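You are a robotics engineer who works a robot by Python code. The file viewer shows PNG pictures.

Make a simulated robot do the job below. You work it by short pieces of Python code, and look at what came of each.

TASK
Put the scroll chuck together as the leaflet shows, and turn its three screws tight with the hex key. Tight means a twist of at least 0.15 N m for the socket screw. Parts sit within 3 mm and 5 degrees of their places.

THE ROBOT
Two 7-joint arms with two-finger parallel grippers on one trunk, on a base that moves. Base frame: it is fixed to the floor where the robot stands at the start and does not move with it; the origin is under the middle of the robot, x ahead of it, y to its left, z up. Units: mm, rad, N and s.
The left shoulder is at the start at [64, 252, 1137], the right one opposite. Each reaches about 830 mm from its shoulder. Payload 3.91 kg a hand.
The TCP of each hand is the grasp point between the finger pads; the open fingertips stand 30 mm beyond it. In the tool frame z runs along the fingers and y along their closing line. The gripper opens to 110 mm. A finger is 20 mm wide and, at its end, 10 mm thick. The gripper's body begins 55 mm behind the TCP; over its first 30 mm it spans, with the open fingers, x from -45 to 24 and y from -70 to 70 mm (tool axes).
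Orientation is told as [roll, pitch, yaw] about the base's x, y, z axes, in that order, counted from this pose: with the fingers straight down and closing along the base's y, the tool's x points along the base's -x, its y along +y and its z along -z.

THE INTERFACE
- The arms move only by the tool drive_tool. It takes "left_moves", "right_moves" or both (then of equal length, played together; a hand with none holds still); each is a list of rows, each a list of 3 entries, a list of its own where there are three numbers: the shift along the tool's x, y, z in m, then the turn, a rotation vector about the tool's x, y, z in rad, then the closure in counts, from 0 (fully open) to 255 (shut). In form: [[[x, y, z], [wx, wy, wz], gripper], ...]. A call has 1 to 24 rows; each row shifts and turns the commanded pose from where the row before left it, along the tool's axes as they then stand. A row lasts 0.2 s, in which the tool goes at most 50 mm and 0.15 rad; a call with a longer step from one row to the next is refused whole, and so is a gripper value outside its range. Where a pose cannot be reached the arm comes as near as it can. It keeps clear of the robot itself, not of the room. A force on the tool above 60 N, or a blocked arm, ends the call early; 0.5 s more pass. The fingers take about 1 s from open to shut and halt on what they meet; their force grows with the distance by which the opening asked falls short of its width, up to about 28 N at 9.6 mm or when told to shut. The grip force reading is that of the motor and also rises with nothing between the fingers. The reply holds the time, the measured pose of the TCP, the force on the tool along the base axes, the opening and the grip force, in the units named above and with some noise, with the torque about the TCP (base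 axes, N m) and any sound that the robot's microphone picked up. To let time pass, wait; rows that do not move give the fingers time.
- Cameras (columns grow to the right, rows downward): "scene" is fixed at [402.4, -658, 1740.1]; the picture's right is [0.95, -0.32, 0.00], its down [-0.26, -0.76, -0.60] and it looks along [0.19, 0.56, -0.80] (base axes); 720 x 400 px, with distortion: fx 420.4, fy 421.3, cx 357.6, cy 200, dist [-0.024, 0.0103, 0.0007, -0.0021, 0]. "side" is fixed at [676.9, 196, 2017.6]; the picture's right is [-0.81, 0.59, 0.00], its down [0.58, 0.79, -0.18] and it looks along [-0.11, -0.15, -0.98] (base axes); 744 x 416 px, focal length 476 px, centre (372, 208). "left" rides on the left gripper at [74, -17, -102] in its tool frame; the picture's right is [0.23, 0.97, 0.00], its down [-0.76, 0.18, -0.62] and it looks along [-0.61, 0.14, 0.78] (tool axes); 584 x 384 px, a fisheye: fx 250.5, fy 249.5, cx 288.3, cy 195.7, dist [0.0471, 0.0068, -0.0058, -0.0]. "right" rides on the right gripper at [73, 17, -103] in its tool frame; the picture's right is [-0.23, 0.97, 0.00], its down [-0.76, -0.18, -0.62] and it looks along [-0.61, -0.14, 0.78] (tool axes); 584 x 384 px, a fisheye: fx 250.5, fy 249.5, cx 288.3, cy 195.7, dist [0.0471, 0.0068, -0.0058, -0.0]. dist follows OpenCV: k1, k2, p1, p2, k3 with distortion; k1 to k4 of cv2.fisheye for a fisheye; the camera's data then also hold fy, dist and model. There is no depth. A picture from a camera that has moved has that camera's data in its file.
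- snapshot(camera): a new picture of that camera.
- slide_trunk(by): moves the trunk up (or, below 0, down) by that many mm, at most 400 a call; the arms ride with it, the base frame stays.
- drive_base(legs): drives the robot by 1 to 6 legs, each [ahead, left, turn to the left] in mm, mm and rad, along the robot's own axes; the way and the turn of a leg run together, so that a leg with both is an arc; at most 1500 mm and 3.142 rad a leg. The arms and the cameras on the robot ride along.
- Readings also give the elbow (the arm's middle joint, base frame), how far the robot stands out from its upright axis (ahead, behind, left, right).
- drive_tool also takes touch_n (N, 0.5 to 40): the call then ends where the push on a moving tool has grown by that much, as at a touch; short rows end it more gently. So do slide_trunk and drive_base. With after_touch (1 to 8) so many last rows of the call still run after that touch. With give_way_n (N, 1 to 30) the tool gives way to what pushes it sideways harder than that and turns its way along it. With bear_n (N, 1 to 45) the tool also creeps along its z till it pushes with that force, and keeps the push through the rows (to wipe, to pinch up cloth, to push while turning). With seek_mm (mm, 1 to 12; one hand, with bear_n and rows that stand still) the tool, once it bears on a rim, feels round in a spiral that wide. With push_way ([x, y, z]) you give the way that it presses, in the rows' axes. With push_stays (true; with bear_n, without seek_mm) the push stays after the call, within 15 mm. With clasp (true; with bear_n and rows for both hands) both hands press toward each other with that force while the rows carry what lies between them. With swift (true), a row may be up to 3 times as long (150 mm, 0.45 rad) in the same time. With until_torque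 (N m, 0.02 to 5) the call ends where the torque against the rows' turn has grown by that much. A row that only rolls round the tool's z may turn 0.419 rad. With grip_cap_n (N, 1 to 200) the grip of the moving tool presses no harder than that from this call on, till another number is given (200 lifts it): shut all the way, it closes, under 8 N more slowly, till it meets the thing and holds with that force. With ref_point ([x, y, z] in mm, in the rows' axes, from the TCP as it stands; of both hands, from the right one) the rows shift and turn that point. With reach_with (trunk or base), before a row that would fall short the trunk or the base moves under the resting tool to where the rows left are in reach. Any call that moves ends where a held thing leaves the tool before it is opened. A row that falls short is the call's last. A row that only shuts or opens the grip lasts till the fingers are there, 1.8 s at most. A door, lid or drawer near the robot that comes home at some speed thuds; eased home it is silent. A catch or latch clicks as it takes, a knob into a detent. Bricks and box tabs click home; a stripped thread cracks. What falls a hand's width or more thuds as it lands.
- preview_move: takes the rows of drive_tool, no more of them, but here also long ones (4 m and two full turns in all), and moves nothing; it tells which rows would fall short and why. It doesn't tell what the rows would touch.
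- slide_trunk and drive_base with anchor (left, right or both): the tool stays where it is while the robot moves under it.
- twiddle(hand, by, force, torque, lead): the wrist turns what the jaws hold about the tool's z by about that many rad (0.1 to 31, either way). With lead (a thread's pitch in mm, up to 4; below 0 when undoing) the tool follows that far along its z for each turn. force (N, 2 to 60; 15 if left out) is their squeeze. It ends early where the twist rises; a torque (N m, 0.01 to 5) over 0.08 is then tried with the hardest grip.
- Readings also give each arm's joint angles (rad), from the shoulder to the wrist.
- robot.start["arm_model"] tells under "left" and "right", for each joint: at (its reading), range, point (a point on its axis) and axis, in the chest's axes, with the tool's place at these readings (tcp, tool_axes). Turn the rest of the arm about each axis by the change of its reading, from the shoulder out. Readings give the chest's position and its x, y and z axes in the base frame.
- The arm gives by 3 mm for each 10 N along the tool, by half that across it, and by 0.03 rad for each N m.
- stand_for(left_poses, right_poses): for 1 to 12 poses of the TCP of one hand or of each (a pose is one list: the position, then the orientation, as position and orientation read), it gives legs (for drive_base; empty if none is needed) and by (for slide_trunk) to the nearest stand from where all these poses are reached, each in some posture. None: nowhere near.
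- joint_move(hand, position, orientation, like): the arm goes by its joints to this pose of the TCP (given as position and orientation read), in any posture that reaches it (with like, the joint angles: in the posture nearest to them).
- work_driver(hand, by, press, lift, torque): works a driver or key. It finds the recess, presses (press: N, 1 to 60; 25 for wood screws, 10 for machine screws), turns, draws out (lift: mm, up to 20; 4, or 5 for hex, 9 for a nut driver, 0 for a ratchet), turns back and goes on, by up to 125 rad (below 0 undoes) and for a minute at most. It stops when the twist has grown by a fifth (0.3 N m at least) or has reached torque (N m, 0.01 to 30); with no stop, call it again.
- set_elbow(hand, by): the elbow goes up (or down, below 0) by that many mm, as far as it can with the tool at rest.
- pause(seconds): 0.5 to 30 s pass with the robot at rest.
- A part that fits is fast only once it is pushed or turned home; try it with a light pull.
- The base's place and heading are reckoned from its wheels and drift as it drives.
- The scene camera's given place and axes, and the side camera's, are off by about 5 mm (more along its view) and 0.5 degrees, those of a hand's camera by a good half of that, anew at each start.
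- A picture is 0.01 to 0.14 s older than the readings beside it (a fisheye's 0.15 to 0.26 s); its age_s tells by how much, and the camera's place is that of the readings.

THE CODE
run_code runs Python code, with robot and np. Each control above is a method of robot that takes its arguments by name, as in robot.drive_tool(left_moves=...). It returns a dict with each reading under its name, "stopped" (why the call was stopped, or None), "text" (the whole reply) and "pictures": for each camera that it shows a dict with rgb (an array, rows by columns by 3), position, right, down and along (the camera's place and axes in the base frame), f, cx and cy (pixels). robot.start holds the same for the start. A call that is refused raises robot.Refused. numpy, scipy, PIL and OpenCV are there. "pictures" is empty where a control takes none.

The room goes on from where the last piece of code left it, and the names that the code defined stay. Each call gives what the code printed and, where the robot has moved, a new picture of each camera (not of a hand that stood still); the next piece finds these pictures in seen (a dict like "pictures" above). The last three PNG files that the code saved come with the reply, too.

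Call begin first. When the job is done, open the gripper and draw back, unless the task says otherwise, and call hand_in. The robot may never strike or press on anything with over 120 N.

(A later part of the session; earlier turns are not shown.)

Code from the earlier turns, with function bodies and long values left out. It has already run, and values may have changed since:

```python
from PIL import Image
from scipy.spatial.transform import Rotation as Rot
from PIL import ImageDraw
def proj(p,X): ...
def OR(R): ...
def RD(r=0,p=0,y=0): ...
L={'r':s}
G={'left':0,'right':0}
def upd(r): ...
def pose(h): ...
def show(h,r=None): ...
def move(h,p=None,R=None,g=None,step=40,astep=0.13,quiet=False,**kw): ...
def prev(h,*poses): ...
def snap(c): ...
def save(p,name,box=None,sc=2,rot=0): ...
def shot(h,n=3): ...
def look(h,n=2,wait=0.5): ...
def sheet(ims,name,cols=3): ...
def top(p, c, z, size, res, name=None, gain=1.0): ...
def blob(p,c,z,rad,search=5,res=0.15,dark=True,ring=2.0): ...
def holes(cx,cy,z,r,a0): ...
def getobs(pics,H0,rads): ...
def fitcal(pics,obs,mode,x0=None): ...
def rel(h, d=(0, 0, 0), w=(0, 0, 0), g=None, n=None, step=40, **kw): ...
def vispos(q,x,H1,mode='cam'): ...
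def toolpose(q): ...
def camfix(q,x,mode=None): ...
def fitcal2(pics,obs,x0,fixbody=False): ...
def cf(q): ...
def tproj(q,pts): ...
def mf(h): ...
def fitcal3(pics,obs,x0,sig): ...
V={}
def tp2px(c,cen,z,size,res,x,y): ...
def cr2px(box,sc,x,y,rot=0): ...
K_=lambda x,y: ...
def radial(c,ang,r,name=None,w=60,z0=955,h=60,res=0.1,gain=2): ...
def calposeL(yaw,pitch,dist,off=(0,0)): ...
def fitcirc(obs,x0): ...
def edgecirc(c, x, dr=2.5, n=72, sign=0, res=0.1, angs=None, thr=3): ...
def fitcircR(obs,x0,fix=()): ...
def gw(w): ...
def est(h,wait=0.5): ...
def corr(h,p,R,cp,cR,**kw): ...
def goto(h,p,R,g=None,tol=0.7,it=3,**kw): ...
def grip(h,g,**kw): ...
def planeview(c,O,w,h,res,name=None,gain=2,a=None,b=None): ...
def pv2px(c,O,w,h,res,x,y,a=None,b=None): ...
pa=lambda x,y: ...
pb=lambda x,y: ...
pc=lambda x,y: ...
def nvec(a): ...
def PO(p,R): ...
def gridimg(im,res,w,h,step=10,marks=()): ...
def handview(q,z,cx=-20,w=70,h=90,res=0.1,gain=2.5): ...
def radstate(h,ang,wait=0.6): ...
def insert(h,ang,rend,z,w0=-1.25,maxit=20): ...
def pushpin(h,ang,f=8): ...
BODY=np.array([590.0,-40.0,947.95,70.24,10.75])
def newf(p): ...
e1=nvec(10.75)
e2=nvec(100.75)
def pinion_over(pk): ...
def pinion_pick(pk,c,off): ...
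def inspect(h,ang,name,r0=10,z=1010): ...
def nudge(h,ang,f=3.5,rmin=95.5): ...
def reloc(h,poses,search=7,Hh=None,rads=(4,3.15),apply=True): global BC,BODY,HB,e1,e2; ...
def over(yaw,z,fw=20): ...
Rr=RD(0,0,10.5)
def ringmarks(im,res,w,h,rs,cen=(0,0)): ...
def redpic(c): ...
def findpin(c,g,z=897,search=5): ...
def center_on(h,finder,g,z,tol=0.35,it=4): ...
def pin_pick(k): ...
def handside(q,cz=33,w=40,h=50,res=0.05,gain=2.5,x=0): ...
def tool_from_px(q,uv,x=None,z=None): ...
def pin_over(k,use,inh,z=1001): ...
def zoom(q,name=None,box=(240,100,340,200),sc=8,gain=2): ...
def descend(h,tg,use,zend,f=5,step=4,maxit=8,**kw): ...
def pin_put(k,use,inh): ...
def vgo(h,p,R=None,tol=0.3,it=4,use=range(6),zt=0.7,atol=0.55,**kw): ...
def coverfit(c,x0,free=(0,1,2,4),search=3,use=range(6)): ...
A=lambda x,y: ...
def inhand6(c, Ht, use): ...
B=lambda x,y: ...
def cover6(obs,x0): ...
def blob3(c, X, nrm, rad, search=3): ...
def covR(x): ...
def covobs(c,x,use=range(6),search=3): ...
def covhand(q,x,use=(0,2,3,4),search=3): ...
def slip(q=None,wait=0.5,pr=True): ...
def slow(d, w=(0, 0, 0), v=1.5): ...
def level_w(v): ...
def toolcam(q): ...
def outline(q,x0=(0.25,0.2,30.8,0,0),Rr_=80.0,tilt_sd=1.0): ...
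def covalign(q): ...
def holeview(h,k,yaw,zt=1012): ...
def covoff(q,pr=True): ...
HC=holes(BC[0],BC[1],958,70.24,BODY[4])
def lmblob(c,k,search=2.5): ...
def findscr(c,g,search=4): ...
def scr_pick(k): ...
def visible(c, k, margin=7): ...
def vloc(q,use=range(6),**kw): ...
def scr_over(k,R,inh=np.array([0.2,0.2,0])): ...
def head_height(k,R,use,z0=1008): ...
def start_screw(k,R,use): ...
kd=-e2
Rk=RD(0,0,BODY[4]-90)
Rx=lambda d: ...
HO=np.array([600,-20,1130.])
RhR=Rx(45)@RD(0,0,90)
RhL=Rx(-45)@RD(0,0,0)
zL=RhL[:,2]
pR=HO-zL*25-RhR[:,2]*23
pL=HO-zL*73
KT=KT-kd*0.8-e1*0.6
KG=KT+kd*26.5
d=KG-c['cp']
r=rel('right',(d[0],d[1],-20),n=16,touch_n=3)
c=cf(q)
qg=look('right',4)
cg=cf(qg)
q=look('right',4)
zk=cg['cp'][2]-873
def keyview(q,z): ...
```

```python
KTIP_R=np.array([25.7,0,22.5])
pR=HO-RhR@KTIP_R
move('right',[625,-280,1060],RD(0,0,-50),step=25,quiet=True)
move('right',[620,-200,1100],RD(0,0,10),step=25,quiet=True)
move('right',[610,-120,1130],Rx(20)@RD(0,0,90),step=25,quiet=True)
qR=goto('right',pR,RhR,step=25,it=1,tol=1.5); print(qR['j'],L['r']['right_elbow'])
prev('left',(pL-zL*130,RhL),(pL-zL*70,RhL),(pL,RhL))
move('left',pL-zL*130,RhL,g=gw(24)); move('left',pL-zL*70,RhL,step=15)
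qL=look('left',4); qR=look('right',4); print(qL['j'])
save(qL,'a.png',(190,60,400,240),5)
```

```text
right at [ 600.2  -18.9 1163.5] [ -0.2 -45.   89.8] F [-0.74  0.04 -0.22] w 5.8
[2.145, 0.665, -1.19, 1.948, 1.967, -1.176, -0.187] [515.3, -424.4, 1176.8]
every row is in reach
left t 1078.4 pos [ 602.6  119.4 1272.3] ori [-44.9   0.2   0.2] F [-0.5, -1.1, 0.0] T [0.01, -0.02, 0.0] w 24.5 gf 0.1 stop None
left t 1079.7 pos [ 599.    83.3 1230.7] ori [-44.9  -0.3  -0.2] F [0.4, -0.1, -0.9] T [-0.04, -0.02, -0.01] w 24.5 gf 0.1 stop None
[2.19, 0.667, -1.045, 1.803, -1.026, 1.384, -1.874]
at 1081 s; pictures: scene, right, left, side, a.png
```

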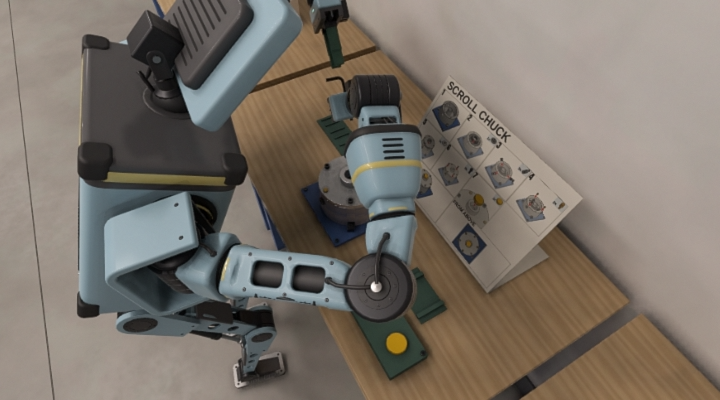

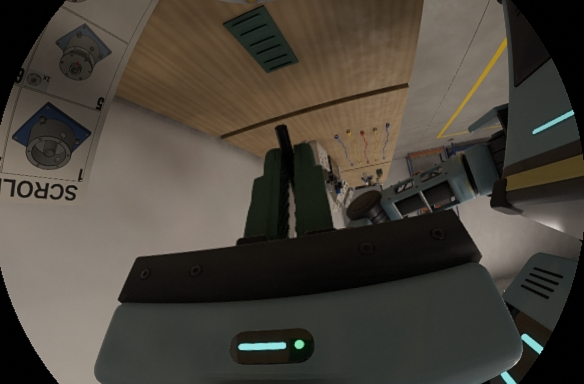

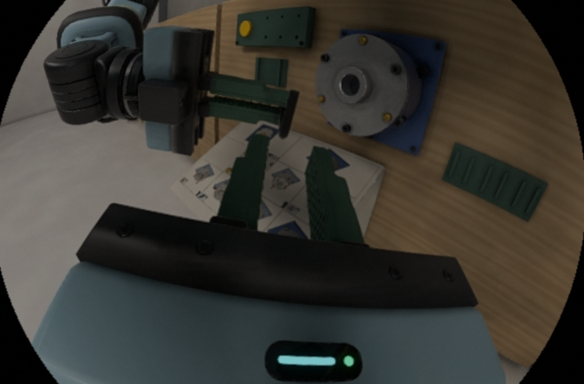

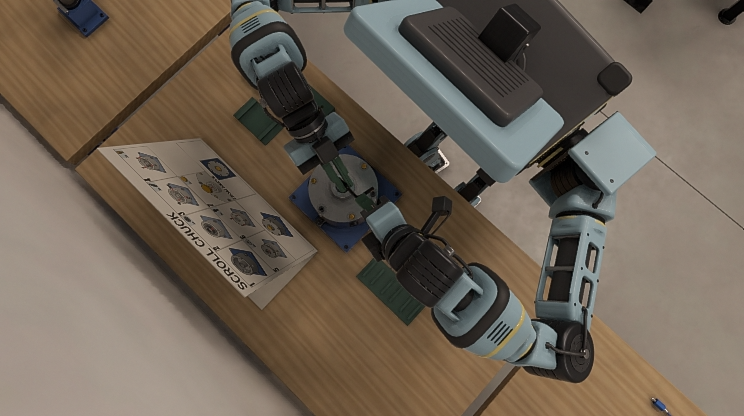

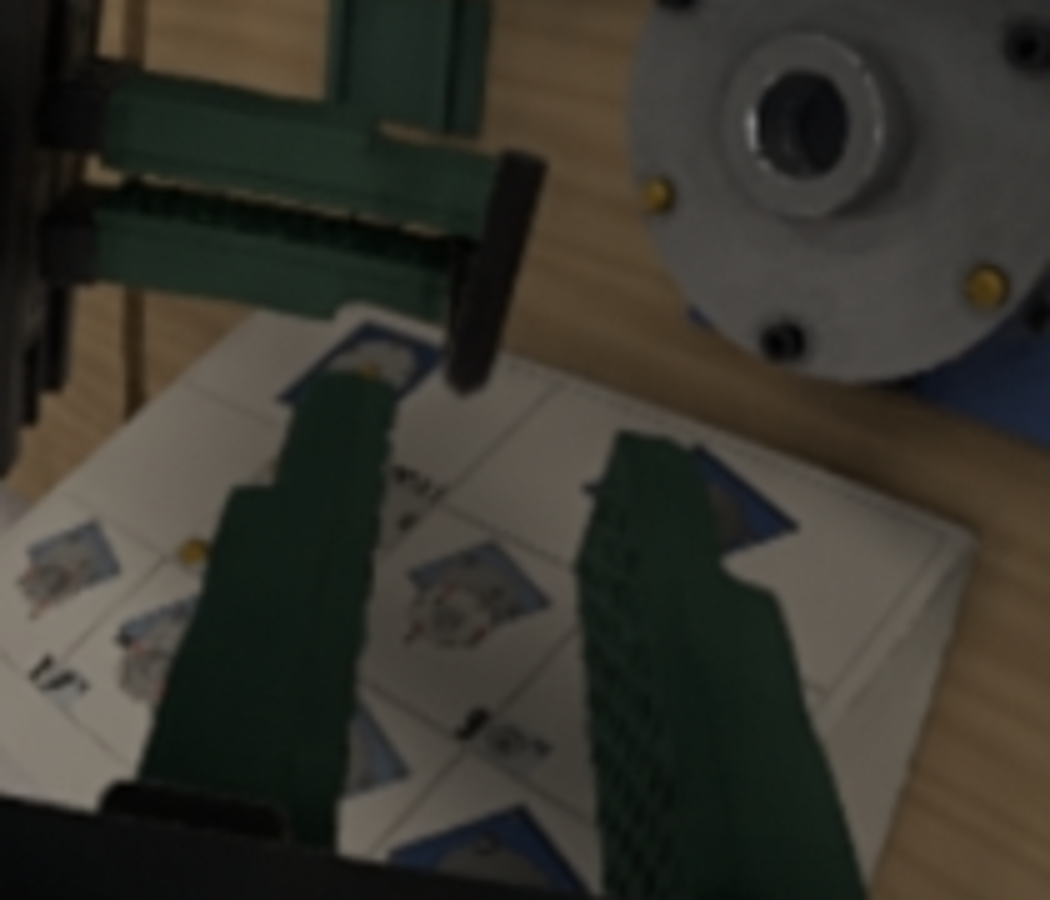

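```python
def keymodel(qR):
    c=cf(qR); T=KTIP_R; Lk=92.5
    pts=[T,T-[Lk-9,0,0]]+[T+[-(Lk-9)-9*np.sin(a),9-9*np.cos(a),0] for a in np.radians([30,60,90])]+[T+[-Lk,36,0]]
    return c['cp']+np.array(pts)@c['cR'].T
def overlay(q,polys,box,sc,gain=2.0,name=None):
    c=cf(q) if 'h' in q and 'cp' not in q else q
    I=Image.fromarray(zoom(q,None,box,sc,gain)); d=ImageDraw.Draw(I)
    for P in polys:
        uv=np.atleast_2d(proj(c,P)); xy=[((u-box[0]+.5)*sc,(v-box[1]+.5)*sc) for u,v in uv]
        if len(xy)>1: d.line(xy,fill=(255,0,0))
        for x,y in xy: d.ellipse([x-2,y-2,x+2,y+2],outline=(255,255,0))
    if name: I.save(name)
    return np.array(I)
KM=keymodel(qR); cL=cf(qL); print((KM-cL['cp'])@cL['cR'])
im1=overlay(qL,[KM],(240,70,340,200),7)
def toolrel(h,d,w=(0,0,0),**kw):
    R=pose(h)[1]; return rel(h,R@np.array(d,float),R@np.array(w,float),**kw)
t=cL['cR'].T@(KM[0]-cL['cp'])
toolrel('left',(t[0],t[1],35),n=6,touch_n=3); show('left')
qL=look('left',4); qR=look('right',2); KM=keymodel(qR); cL=cf(qL); print((KM-cL['cp'])@cL['cR'])
sheet([im1,overlay(qL,[KM],(240,70,340,200),7)],'a.png',2)
```

```text
[[ -1.416  -3.331 145.22 ]
 [ -1.676  -3.203  61.721]
 [ -0.484  -3.2    57.217]
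 [  2.8    -3.203  53.912]
 [  7.296  -3.212  52.693]
 [ 34.296  -3.279  52.608]]
left t 1083.0 pos [ 600.6   58.9 1210.1] ori [-44.9  -0.3  -0.3] F [0.7, -0.9, -0.2] T [0.0, 0.01, -0.04] w 24.5 gf 0.1 stop None
[[  0.052   0.457 113.541]
 [ -0.197   0.609  30.042]
 [  0.995   0.614  25.538]
 [  4.28    0.612  22.234]
 [  8.776   0.604  21.015]
 [ 35.776   0.542  20.934]]
at 1084 s; pictures: scene, left, side, a.png
```

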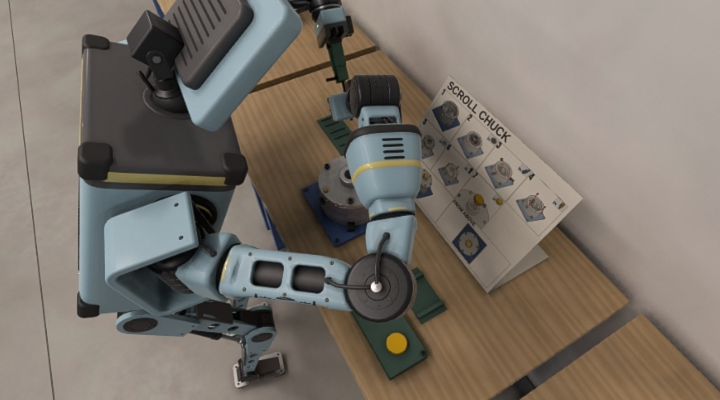

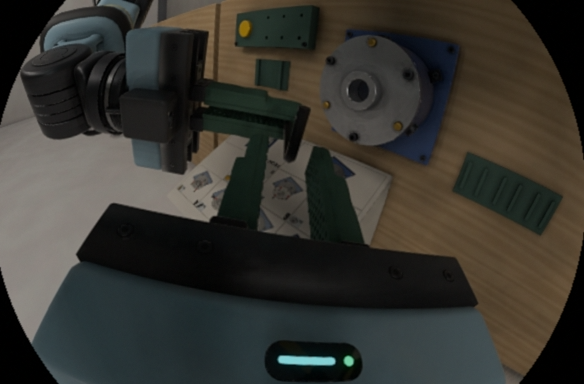

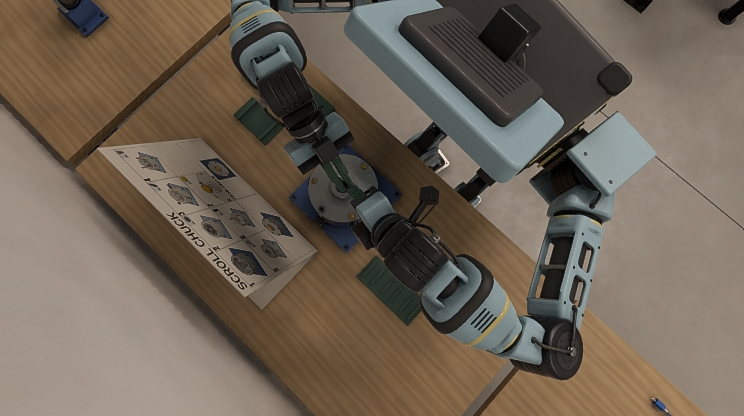

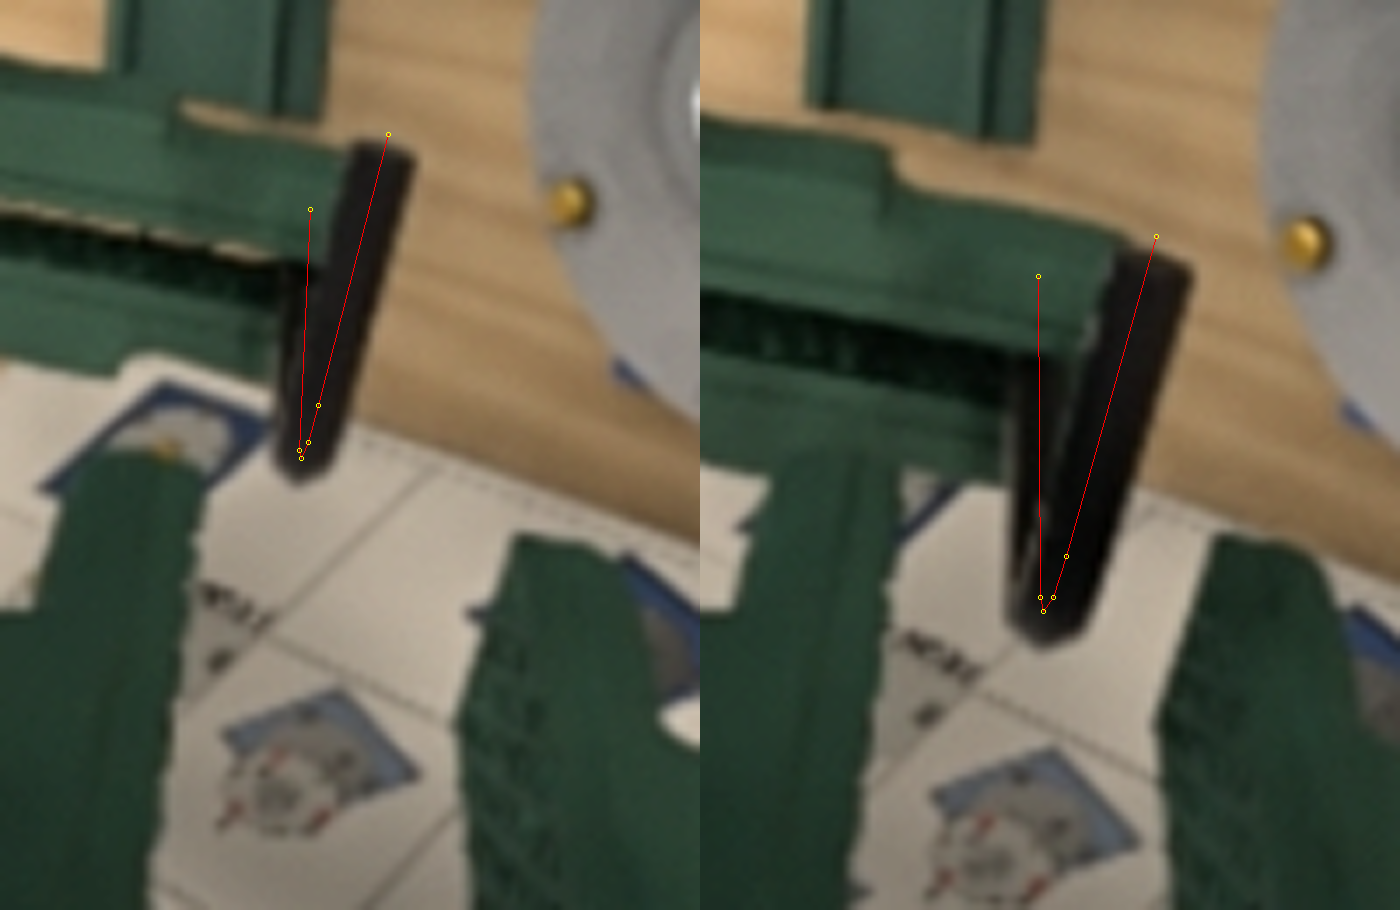

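```python
toolrel('left',(0,0.4,33),n=6,touch_n=3)
for i in range(4):
    qL=look('left',2); qR=look('right',2); KM=keymodel(qR); cL=cf(qL); T_=(KM-cL['cp'])@cL['cR']; print(np.round(T_[[0,1]],2).tolist())
    d=np.array([T_[:2,0].mean(),T_[:2,1].mean(),T_[0,2]-73.5])
    if np.abs(d[:2]).max()<0.5 and abs(d[2])<1: break
    toolrel('left',d*0.8,n=3,touch_n=3)
qL=look('left',4); overlay(qL,[KM],(240,90,340,220),7,name='a.png'); show('left'); show('right')
```

```text
[[0.36, -0.73, 78.18], [0.11, -0.64, -5.32]]
[[-1.28, 0.7, 74.17], [-1.47, 0.86, -9.33]]
[[-0.64, 1.25, 74.91], [-0.85, 1.36, -8.59]]
[[0.53, 0.02, 72.93], [0.33, 0.17, -10.57]]
left t 1093.0 pos [ 600.5   29.9 1180.5] ori [-44.9  -0.3  -0.3] F [-0.5, 0.2, 0.4] T [0.02, 0.0, -0.01] w 24.5 gf 0.0 stop None
right t 1093.0 pos [ 600.9  -18.9 1163.8] ori [ -0.1 -44.9  89.8] F [0.3, -0.2, -0.6] T [0.02, 0.0, -0.05] w 5.8 gf 28.0 stop None
at 1093 s; pictures: scene, left, side, a.png
```

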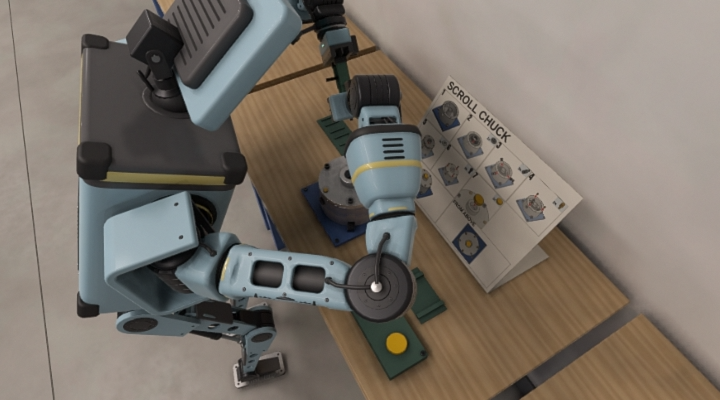

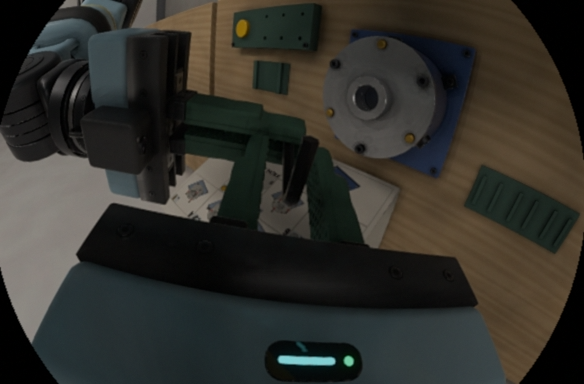

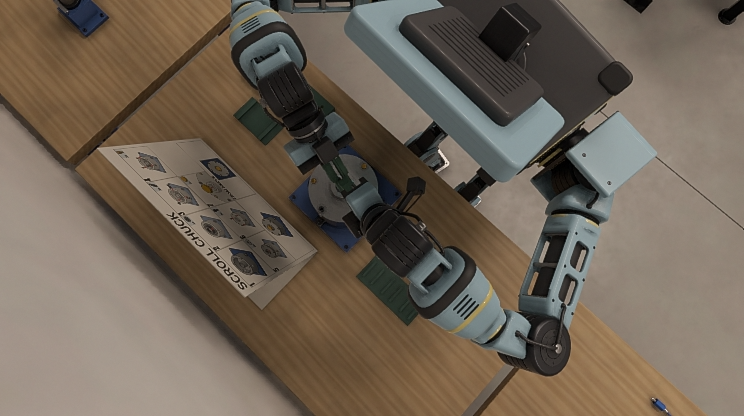

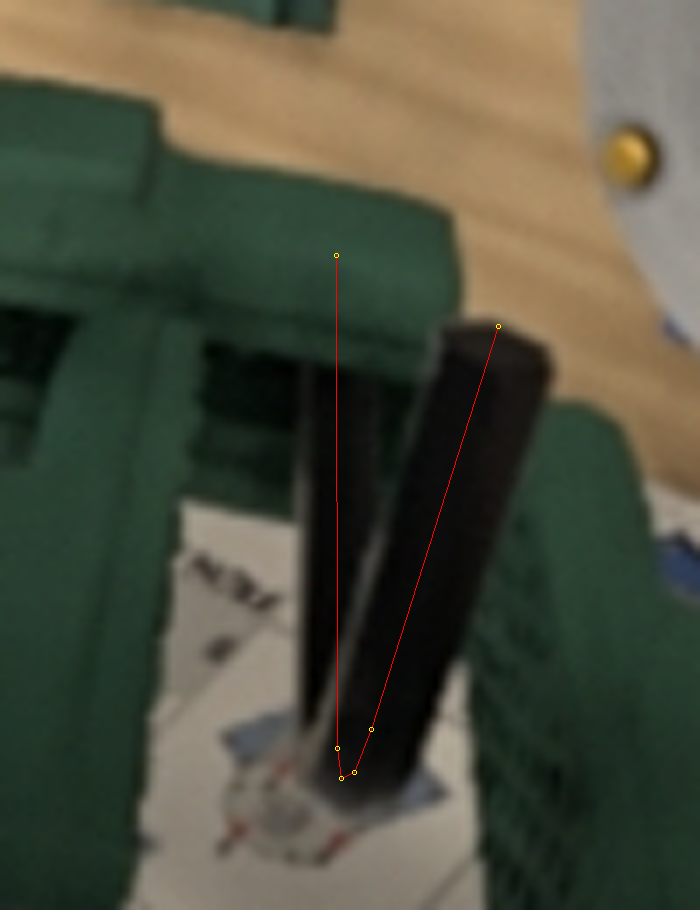

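```python
grip('left',255); qL0=look('left',3); print(mf('left'),mf('right'))
if 4<L['r']['left_gripper_width']<7:
    grip('right',gw(24)); toolrel('right',(0,0,-35),n=5); show('left')
    qL=look('left',4); print(mf('left'))
    sheet([zoom(qL0,None,(240,90,340,220),7),zoom(qL,None,(240,90,340,220),7)],'a.png',2)
```

```text
left t 1093.6 pos [ 600.6   30.  1180.5] ori [-44.9  -0.3  -0.3] F [0.9, 0.0, 0.5] T [0.03, 0.02, 0.03] w 5.6 gf 27.8 stop None
[ 0.25  0.   -0.3 ] [-0.15  0.11 -0.02]
right t 1094.8 pos [ 601.   -18.9 1163.8] ori [ -0.2 -44.9  89.8] F [-0.4, -0.3, 0.0] T [0.03, 0.02, -0.01] w 23.4 gf 0.1 stop None
left t 1096.1 pos [ 600.5   29.8 1180.4] ori [-44.9  -0.3  -0.3] F [-0.2, -0.3, 0.7] T [0.01, -0.04, 0.0] w 5.5 gf 28.5 stop None
[-0.35 -0.07  0.17]
at 1097 s; pictures: scene, right, left, side, a.png
```

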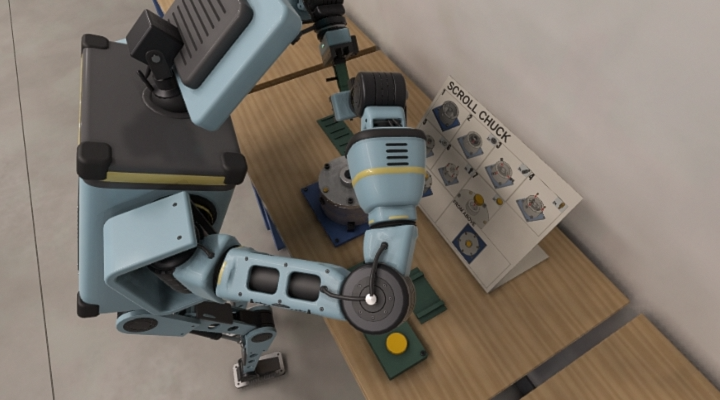

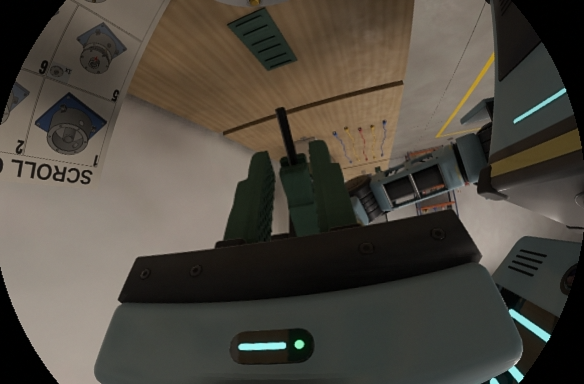

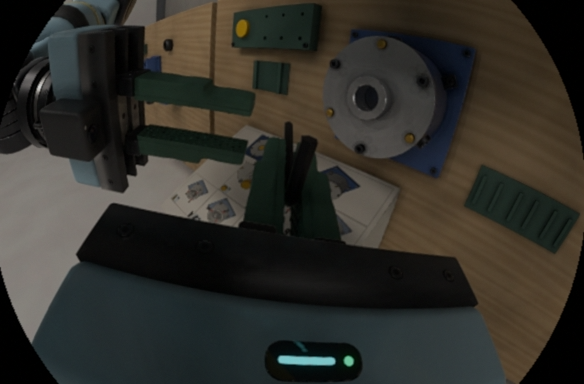

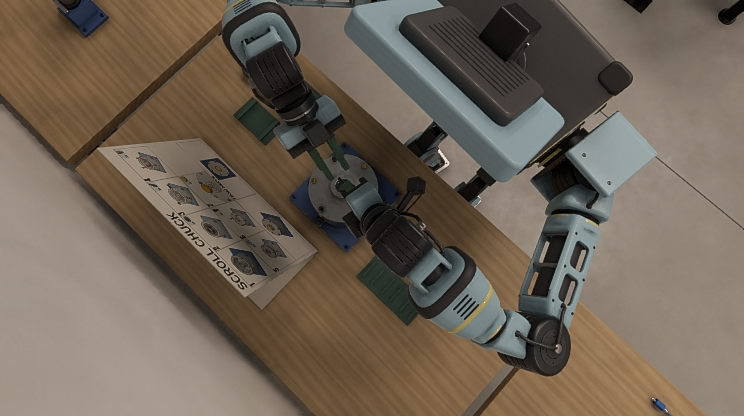

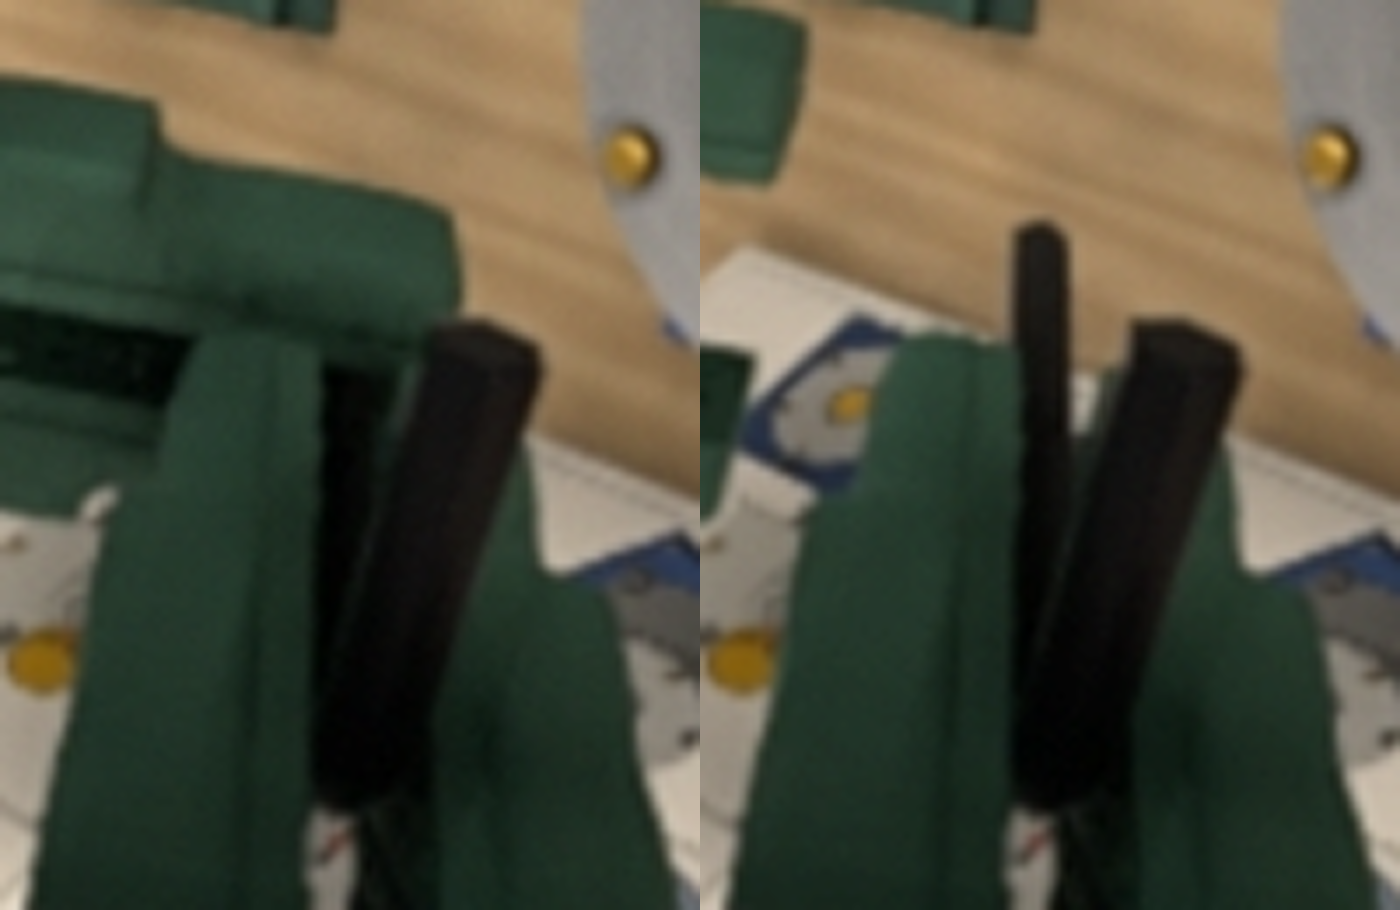

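```python
show('left');show('right'); print(G)
```

```text
left t 1096.6 pos [ 600.6   29.9 1180.4] ori [-44.9  -0.3  -0.3] F [-0.4, 0.2, -0.1] T [-0.02, 0.02, 0.01] w 5.5 gf 28.3 stop None
right t 1096.6 pos [ 598.   -44.1 1187. ] ori [ -0.2 -44.9  89.8] F [-0.3, 0.1, -0.4] T [-0.01, 0.06, 0.01] w 23.4 gf 0.0 stop None
{'left': 255, 'right': 199}
at 1097 s; pictures: none, as the robot has not moved
```

```python
toolrel('right',(0,0,-70),step=20); show('right')
p,R=pose('right')
prev('right',((590,-200,1200),Rx(20)@RD(0,0,80)),((580,-330,1130),RD(0,0,40)),((570,-400,1060),Rr))
```

```text
right t 1097.9 pos [ 597.8  -91.6 1236.8] ori [ -0.3 -44.9  89.8] F [-0.5, -1.0, 0.2] T [0.03, -0.01, 0.01] w 23.4 gf 0.0 stop None
every row is in reach
at 1098 s; pictures: scene, right, side
```

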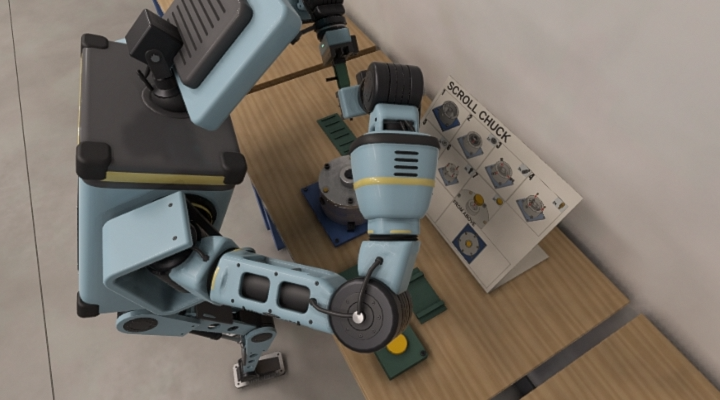

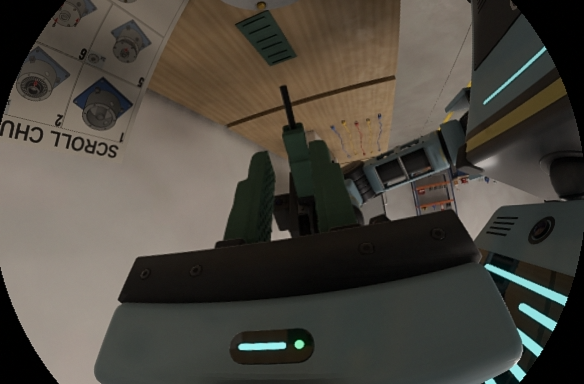

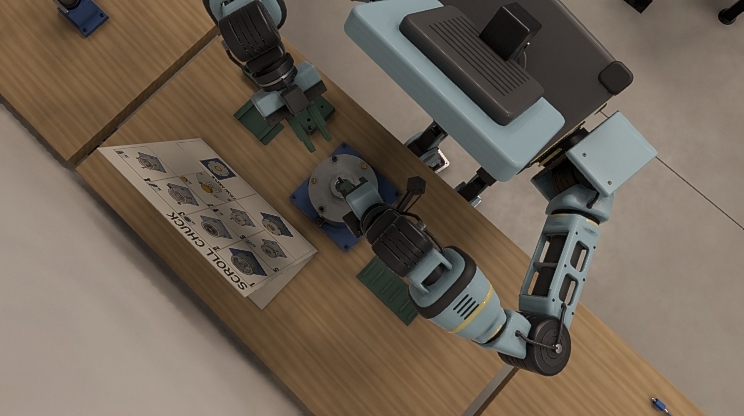

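```python
for p,R in (((590,-200,1200),Rx(20)@RD(0,0,80)),((580,-330,1130),RD(0,0,40)),((570,-400,1080),Rr)):
    move('right',p,R)
print(np.round(HC,1))
for k in (0,2,4):
  for yaw in (-40,10,60,100):
    print('--',k,yaw)
    prev('left',((600,0,1130),RD(0,0,0)),((HC[k][0],HC[k][1],1100),RD(0,0,yaw)),((HC[k][0],HC[k][1],1040),RD(0,0,yaw)))
print(L['r']['left_joint angles'])
print(robot.start['arm_model']['left'])
```

```text
right t 1099.2 pos [ 588.8 -201.6 1199.7] ori [  3.6 -19.8  79.4] F [0.0, 0.1, 0.5] T [0.0, -0.03, 0.0] w 23.4 gf 0.1 stop None
right t 1100.9 pos [ 582.9 -329.2 1130.5] ori [-0.1  0.6 40. ] F [-0.1, 0.7, 0.5] T [0.0, -0.03, 0.03] w 23.4 gf 0.1 stop None
right t 1102.2 pos [ 569.3 -400.1 1078.8] ori [ 0.  -0.2 10.5] F [0.2, -0.5, 0.2] T [0.01, 0.0, 0.0] w 23.4 gf 0.0 stop None
[[ 658.9  -28.   969.3]
 [ 613.5   25.3  960.7]
 [ 544.3   12.7  969.2]
 [ 521.2  -53.7  960.7]
 [ 566.4 -107.   969.1]
 [ 635.6  -94.4  960.7]]
-- 0 -40
every row is in reach
-- 0 10
every row is in reach
-- 0 60
every row is in reach
-- 0 100
every row is in reach
-- 2 -40
every row is in reach
-- 2 10
every row is in reach
-- 2 60
every row is in reach
-- 2 100
every row is in reach
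-- 4 -40
every row is in reach
-- 4 10
every row is in reach
-- 4 60
every row is in reach
-- 4 100
every row is in reach
[2.128, 0.574, -1.115, 1.857, -1.155, 1.262, -1.812]
{'at': [2.25182, 0.71157, -1.12975, 2.00224, -1.14633, 2.00992, -1.71653], 'range': [[-1.15192, 2.96706], [-0.40143, 2.56563], [-2.56563, 2.56563], [0.03491, 2.51327], [-2.86234, 2.86234], [-2.00713, 2.00713], [-3.00197, 3.00197]], 'point': [[20.0, 182.0, 0.0], [20.0, 252.0, 0.0], [78.7, 317.2, 47.6], [221.5, 448.8, 179.8], [232.7, 370.0, 244.8], [217.4, 183.0, 336.7], [242.2, 183.0, 287.6]], 'axis': [[0.0, -1.0, 0.0], [-0.6296, 0.0, 0.7769], [-0.5883, -0.6531, -0.4768], [0.786, -0.3233, -0.527], [0.0734, 0.8952, -0.4397], [0.8831, 0.1465, 0.4457], [-0.4507, 0.0005, 0.8927]], 'slides': [False, False, False, False, False, False, False], 'tcp': [303.0, 182.9, 167.1], 'tool_axes': [[-0.8927, -0.0013, -0.4507], [-0.001, 1.0, -0.001], [0.4507, -0.0005, -0.8927]]}
at 1102 s; pictures: scene, right, side
```

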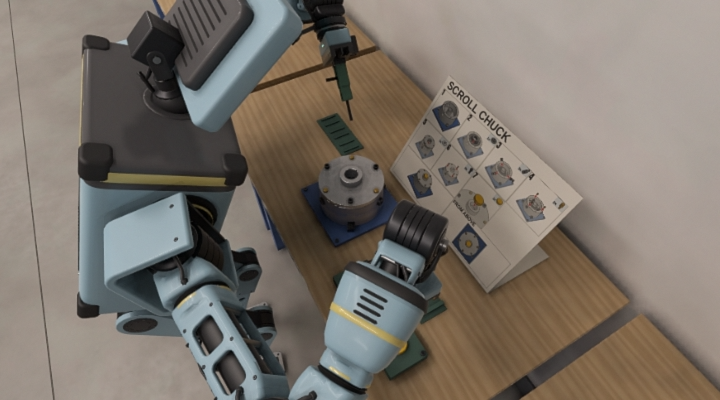

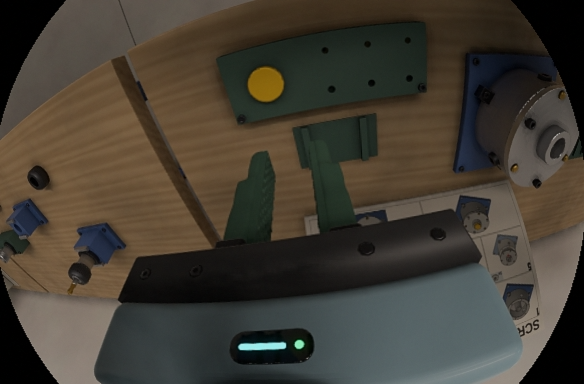

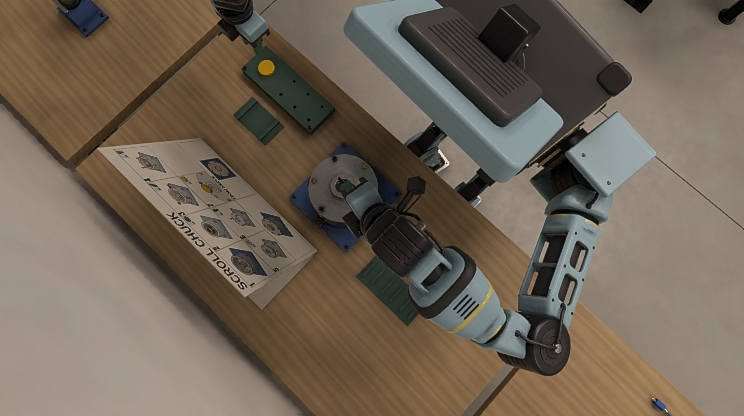

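```python
RK=RD(0,0,10.7)
move('left',(570,30,1150),RD(0,0,10.7),step=20,astep=0.08)
move('left',(HC[2][0],HC[2][1],1065),RK,step=15)
q=look('left',3); c=vloc(q); print(np.round(c['cp'],2),np.degrees(OR(c['cR'])),L['r']['left_joint angles'])
zoom(q,'z1.png',(218,40,358,180),6,1.6)
```

```text
left t 1104.8 pos [ 572.5   30.3 1150.8] ori [-0.1  0.1 10.7] F [-0.6, -0.4, -0.2] T [0.0, -0.03, -0.02] w 5.5 gf 27.9 stop None
left t 1106.5 pos [ 542.9   12.6 1065.9] ori [ 0.3 -0.2 10.7] F [0.2, -0.4, 0.4] T [-0.01, 0.01, 0.0] w 5.5 gf 28.4 stop None
  vloc [ 542.85   13.35 1066.49] d [-0.75  0.39  0.3 ] lm [(2, 14), (3, 62), (4, 17), (5, 66)] res 0.59 ori [ 0.26 -0.13 10.82]
[ 542.85   13.35 1066.49] [ 0.262 -0.126 10.815] [2.337, 0.26, -1.501, 1.901, -1.251, 1.618, -1.328]
at 1107 s; pictures: scene, left, side, z1.png
```

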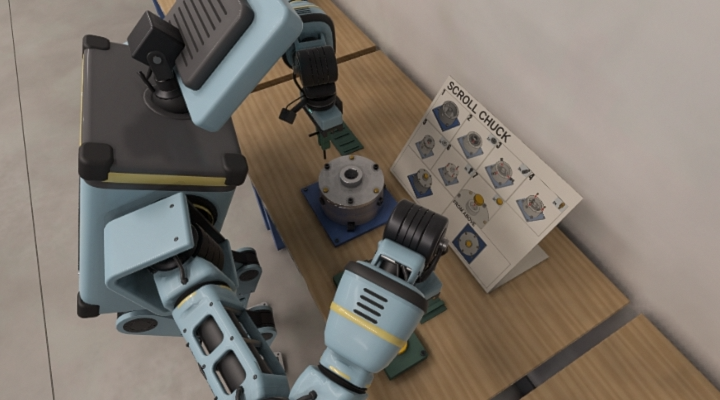

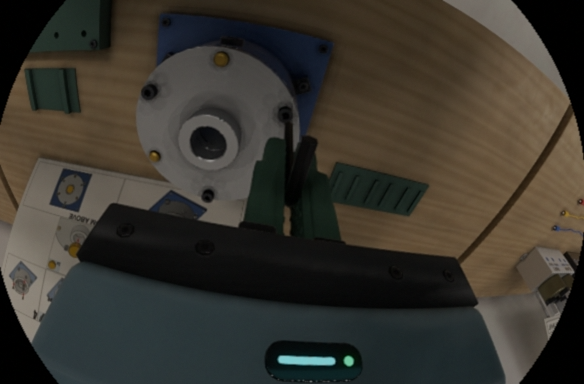

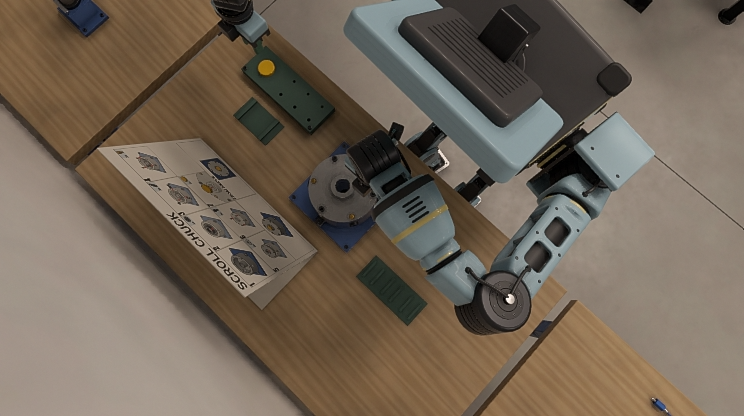

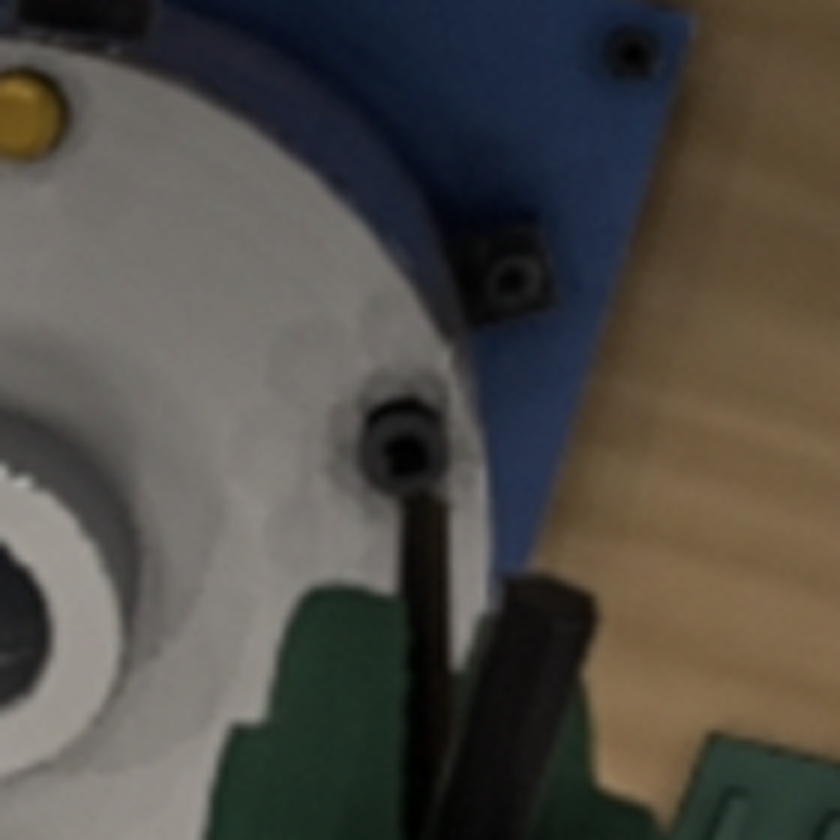

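```python
TIP=np.array([0.4,0.1,73.])
def tcp_for(k,R,above=6): return np.array([HC[k][0],HC[k][1],HC[k][2]+above])-R@TIP
tg=tcp_for(2,RK); print(tg)
rel('left',tg-c['cp'],step=6)
c=vgo('left',tg,RK,tol=0.4,use=[0,1,3,4,5])
q=look('left',3); zoom(q,'z1.png',(248,80,328,160),10,1.8)
print(proj(cf(q),HC[2]),proj(c,HC[2]),proj(c,c['cp']+c['cR']@TIP))
```

```text
[ 544.667   12.653 1048.207]
  vloc [ 543.1    12.39 1048.  ] d [-0.38 -0.6   0.32] lm [(3, 60), (4, 17), (5, 66)] res 0.41 ori [ 0.27 -0.1  10.78]
  vloc [ 544.53   12.75 1047.48] d [-0.51  0.42  0.07] lm [(3, 57), (4, 17), (5, 63)] res 0.56 ori [ 0.28 -0.07 10.82]
  vloc [ 544.6    12.76 1047.5 ] d [-0.45  0.43  0.09] lm [(3, 59), (4, 18), (5, 66)] res 0.6 ori [ 0.28 -0.08 10.82]
  vloc [ 545.73   12.91 1047.85] d [ 0.49 -0.36 -0.12] lm [(3, 56), (4, 17), (5, 63)] res 2.45 ori [ 0.26 -0.09 10.75]
  vloc [ 545.57   12.9  1047.77] d [ 0.34 -0.36 -0.09] lm [(3, 58), (4, 18), (5, 65)] res 2.32 ori [ 0.26 -0.08 10.74]
[286.725 122.042] [287.347 121.889] [287.568 126.031]
at 1113 s; pictures: scene, left, side, z1.png
```

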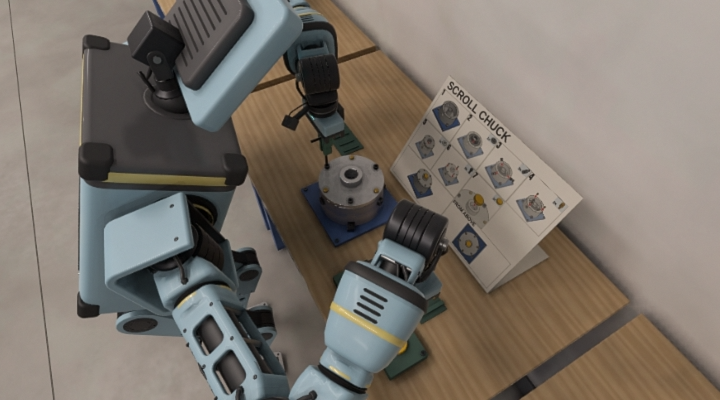

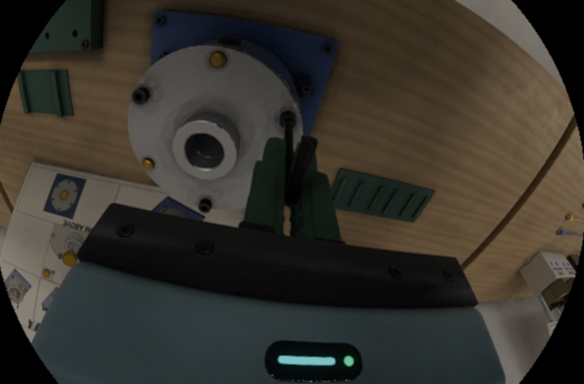

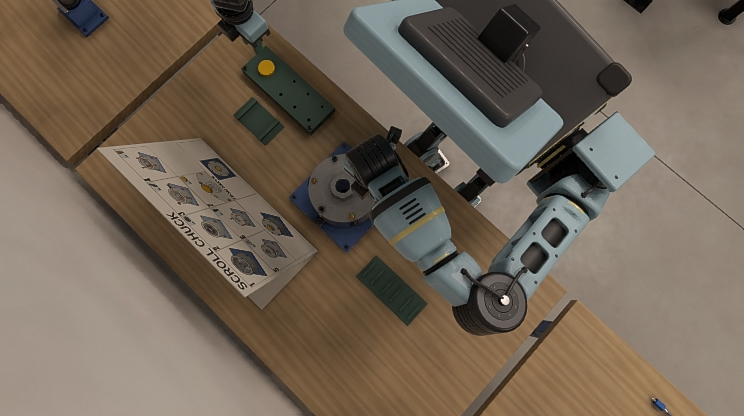

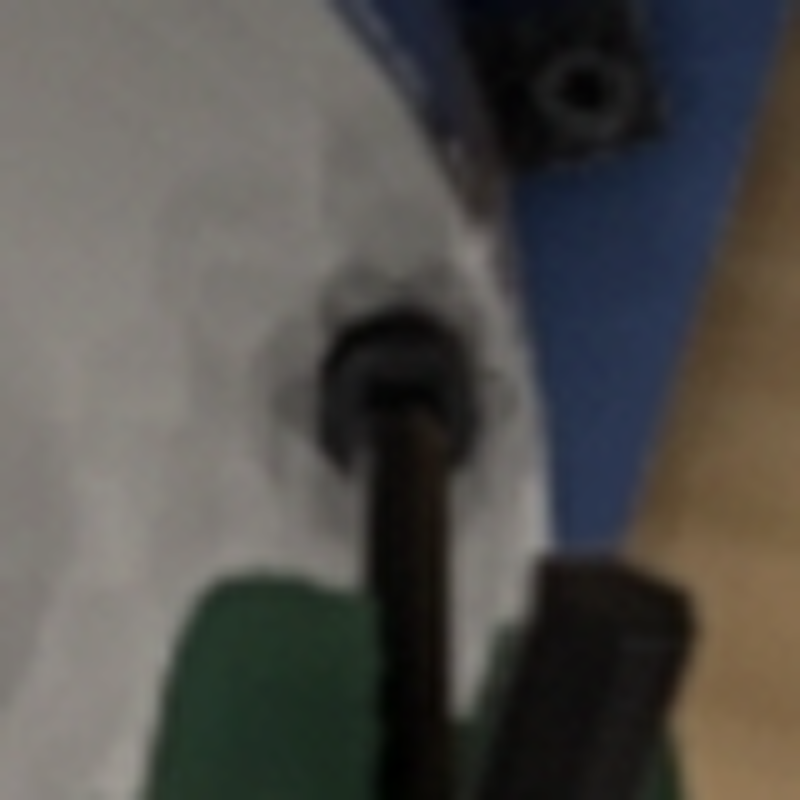

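```python
r=upd(robot.work_driver(hand='left',by=22,press=9,lift=5,torque=0.25))
print(r['text'])
show('left')
q=look('left',3); zoom(q,'z1.png',(228,70,348,190),7,1.8)
```

```text
time_s: 1179.7
left_position: [544.2, 13.3, 1046.4]
left_orientation: [-0.003, -0.02, -0.857]
left_wrist_force: [0.1, -0.1, 0.5]
left_torque: [0.0, 0.0, -0.01]
left_gripper_width: 5.5
left_grip_force: 27.8
left_joint angles: [2.098, 0.246, -1.323, 1.932, -1.431, 1.778, -2.32]
left_elbow: [546.1, 318.0, 1163.2]
right_position: [570.2, -398.9, 1080.4]
right_orientation: [-0.003, -0.002, 0.187]
right_wrist_force: [0.0, 0.1, -0.2]
right_torque: [-0.01, 0.0, 0.0]
right_gripper_width: 23.4
right_grip_force: 0.1
right_joint angles: [2.222, 1.377, -1.344, 2.026, 1.789, -1.916, 0.538]
right_elbow: [334.5, -569.6, 1160.7]
trunk travel left (down, up): [-400.0, 114.0]
robot x, y, heading: [162.2, -0.8, 0.034]
stands out: [459.0, 291.0, 367.0, 642.0]
chest position: [209.3, 0.7, 1146.3]
chest axes: [[0.8922, 0.0291, -0.4508], [-0.0326, 0.9995, 0.0], [0.4505, 0.0147, 0.8926]]
turned: 9.111
left t 1179.7 pos [ 544.2   13.3 1046.4] ori [ -0.2  -1.1 -49.1] F [0.1, -0.1, 0.5] T [0.0, 0.0, -0.01] w 5.5 gf 27.8 stop None
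at 1180 s; pictures: scene, left, side, z1.png
```

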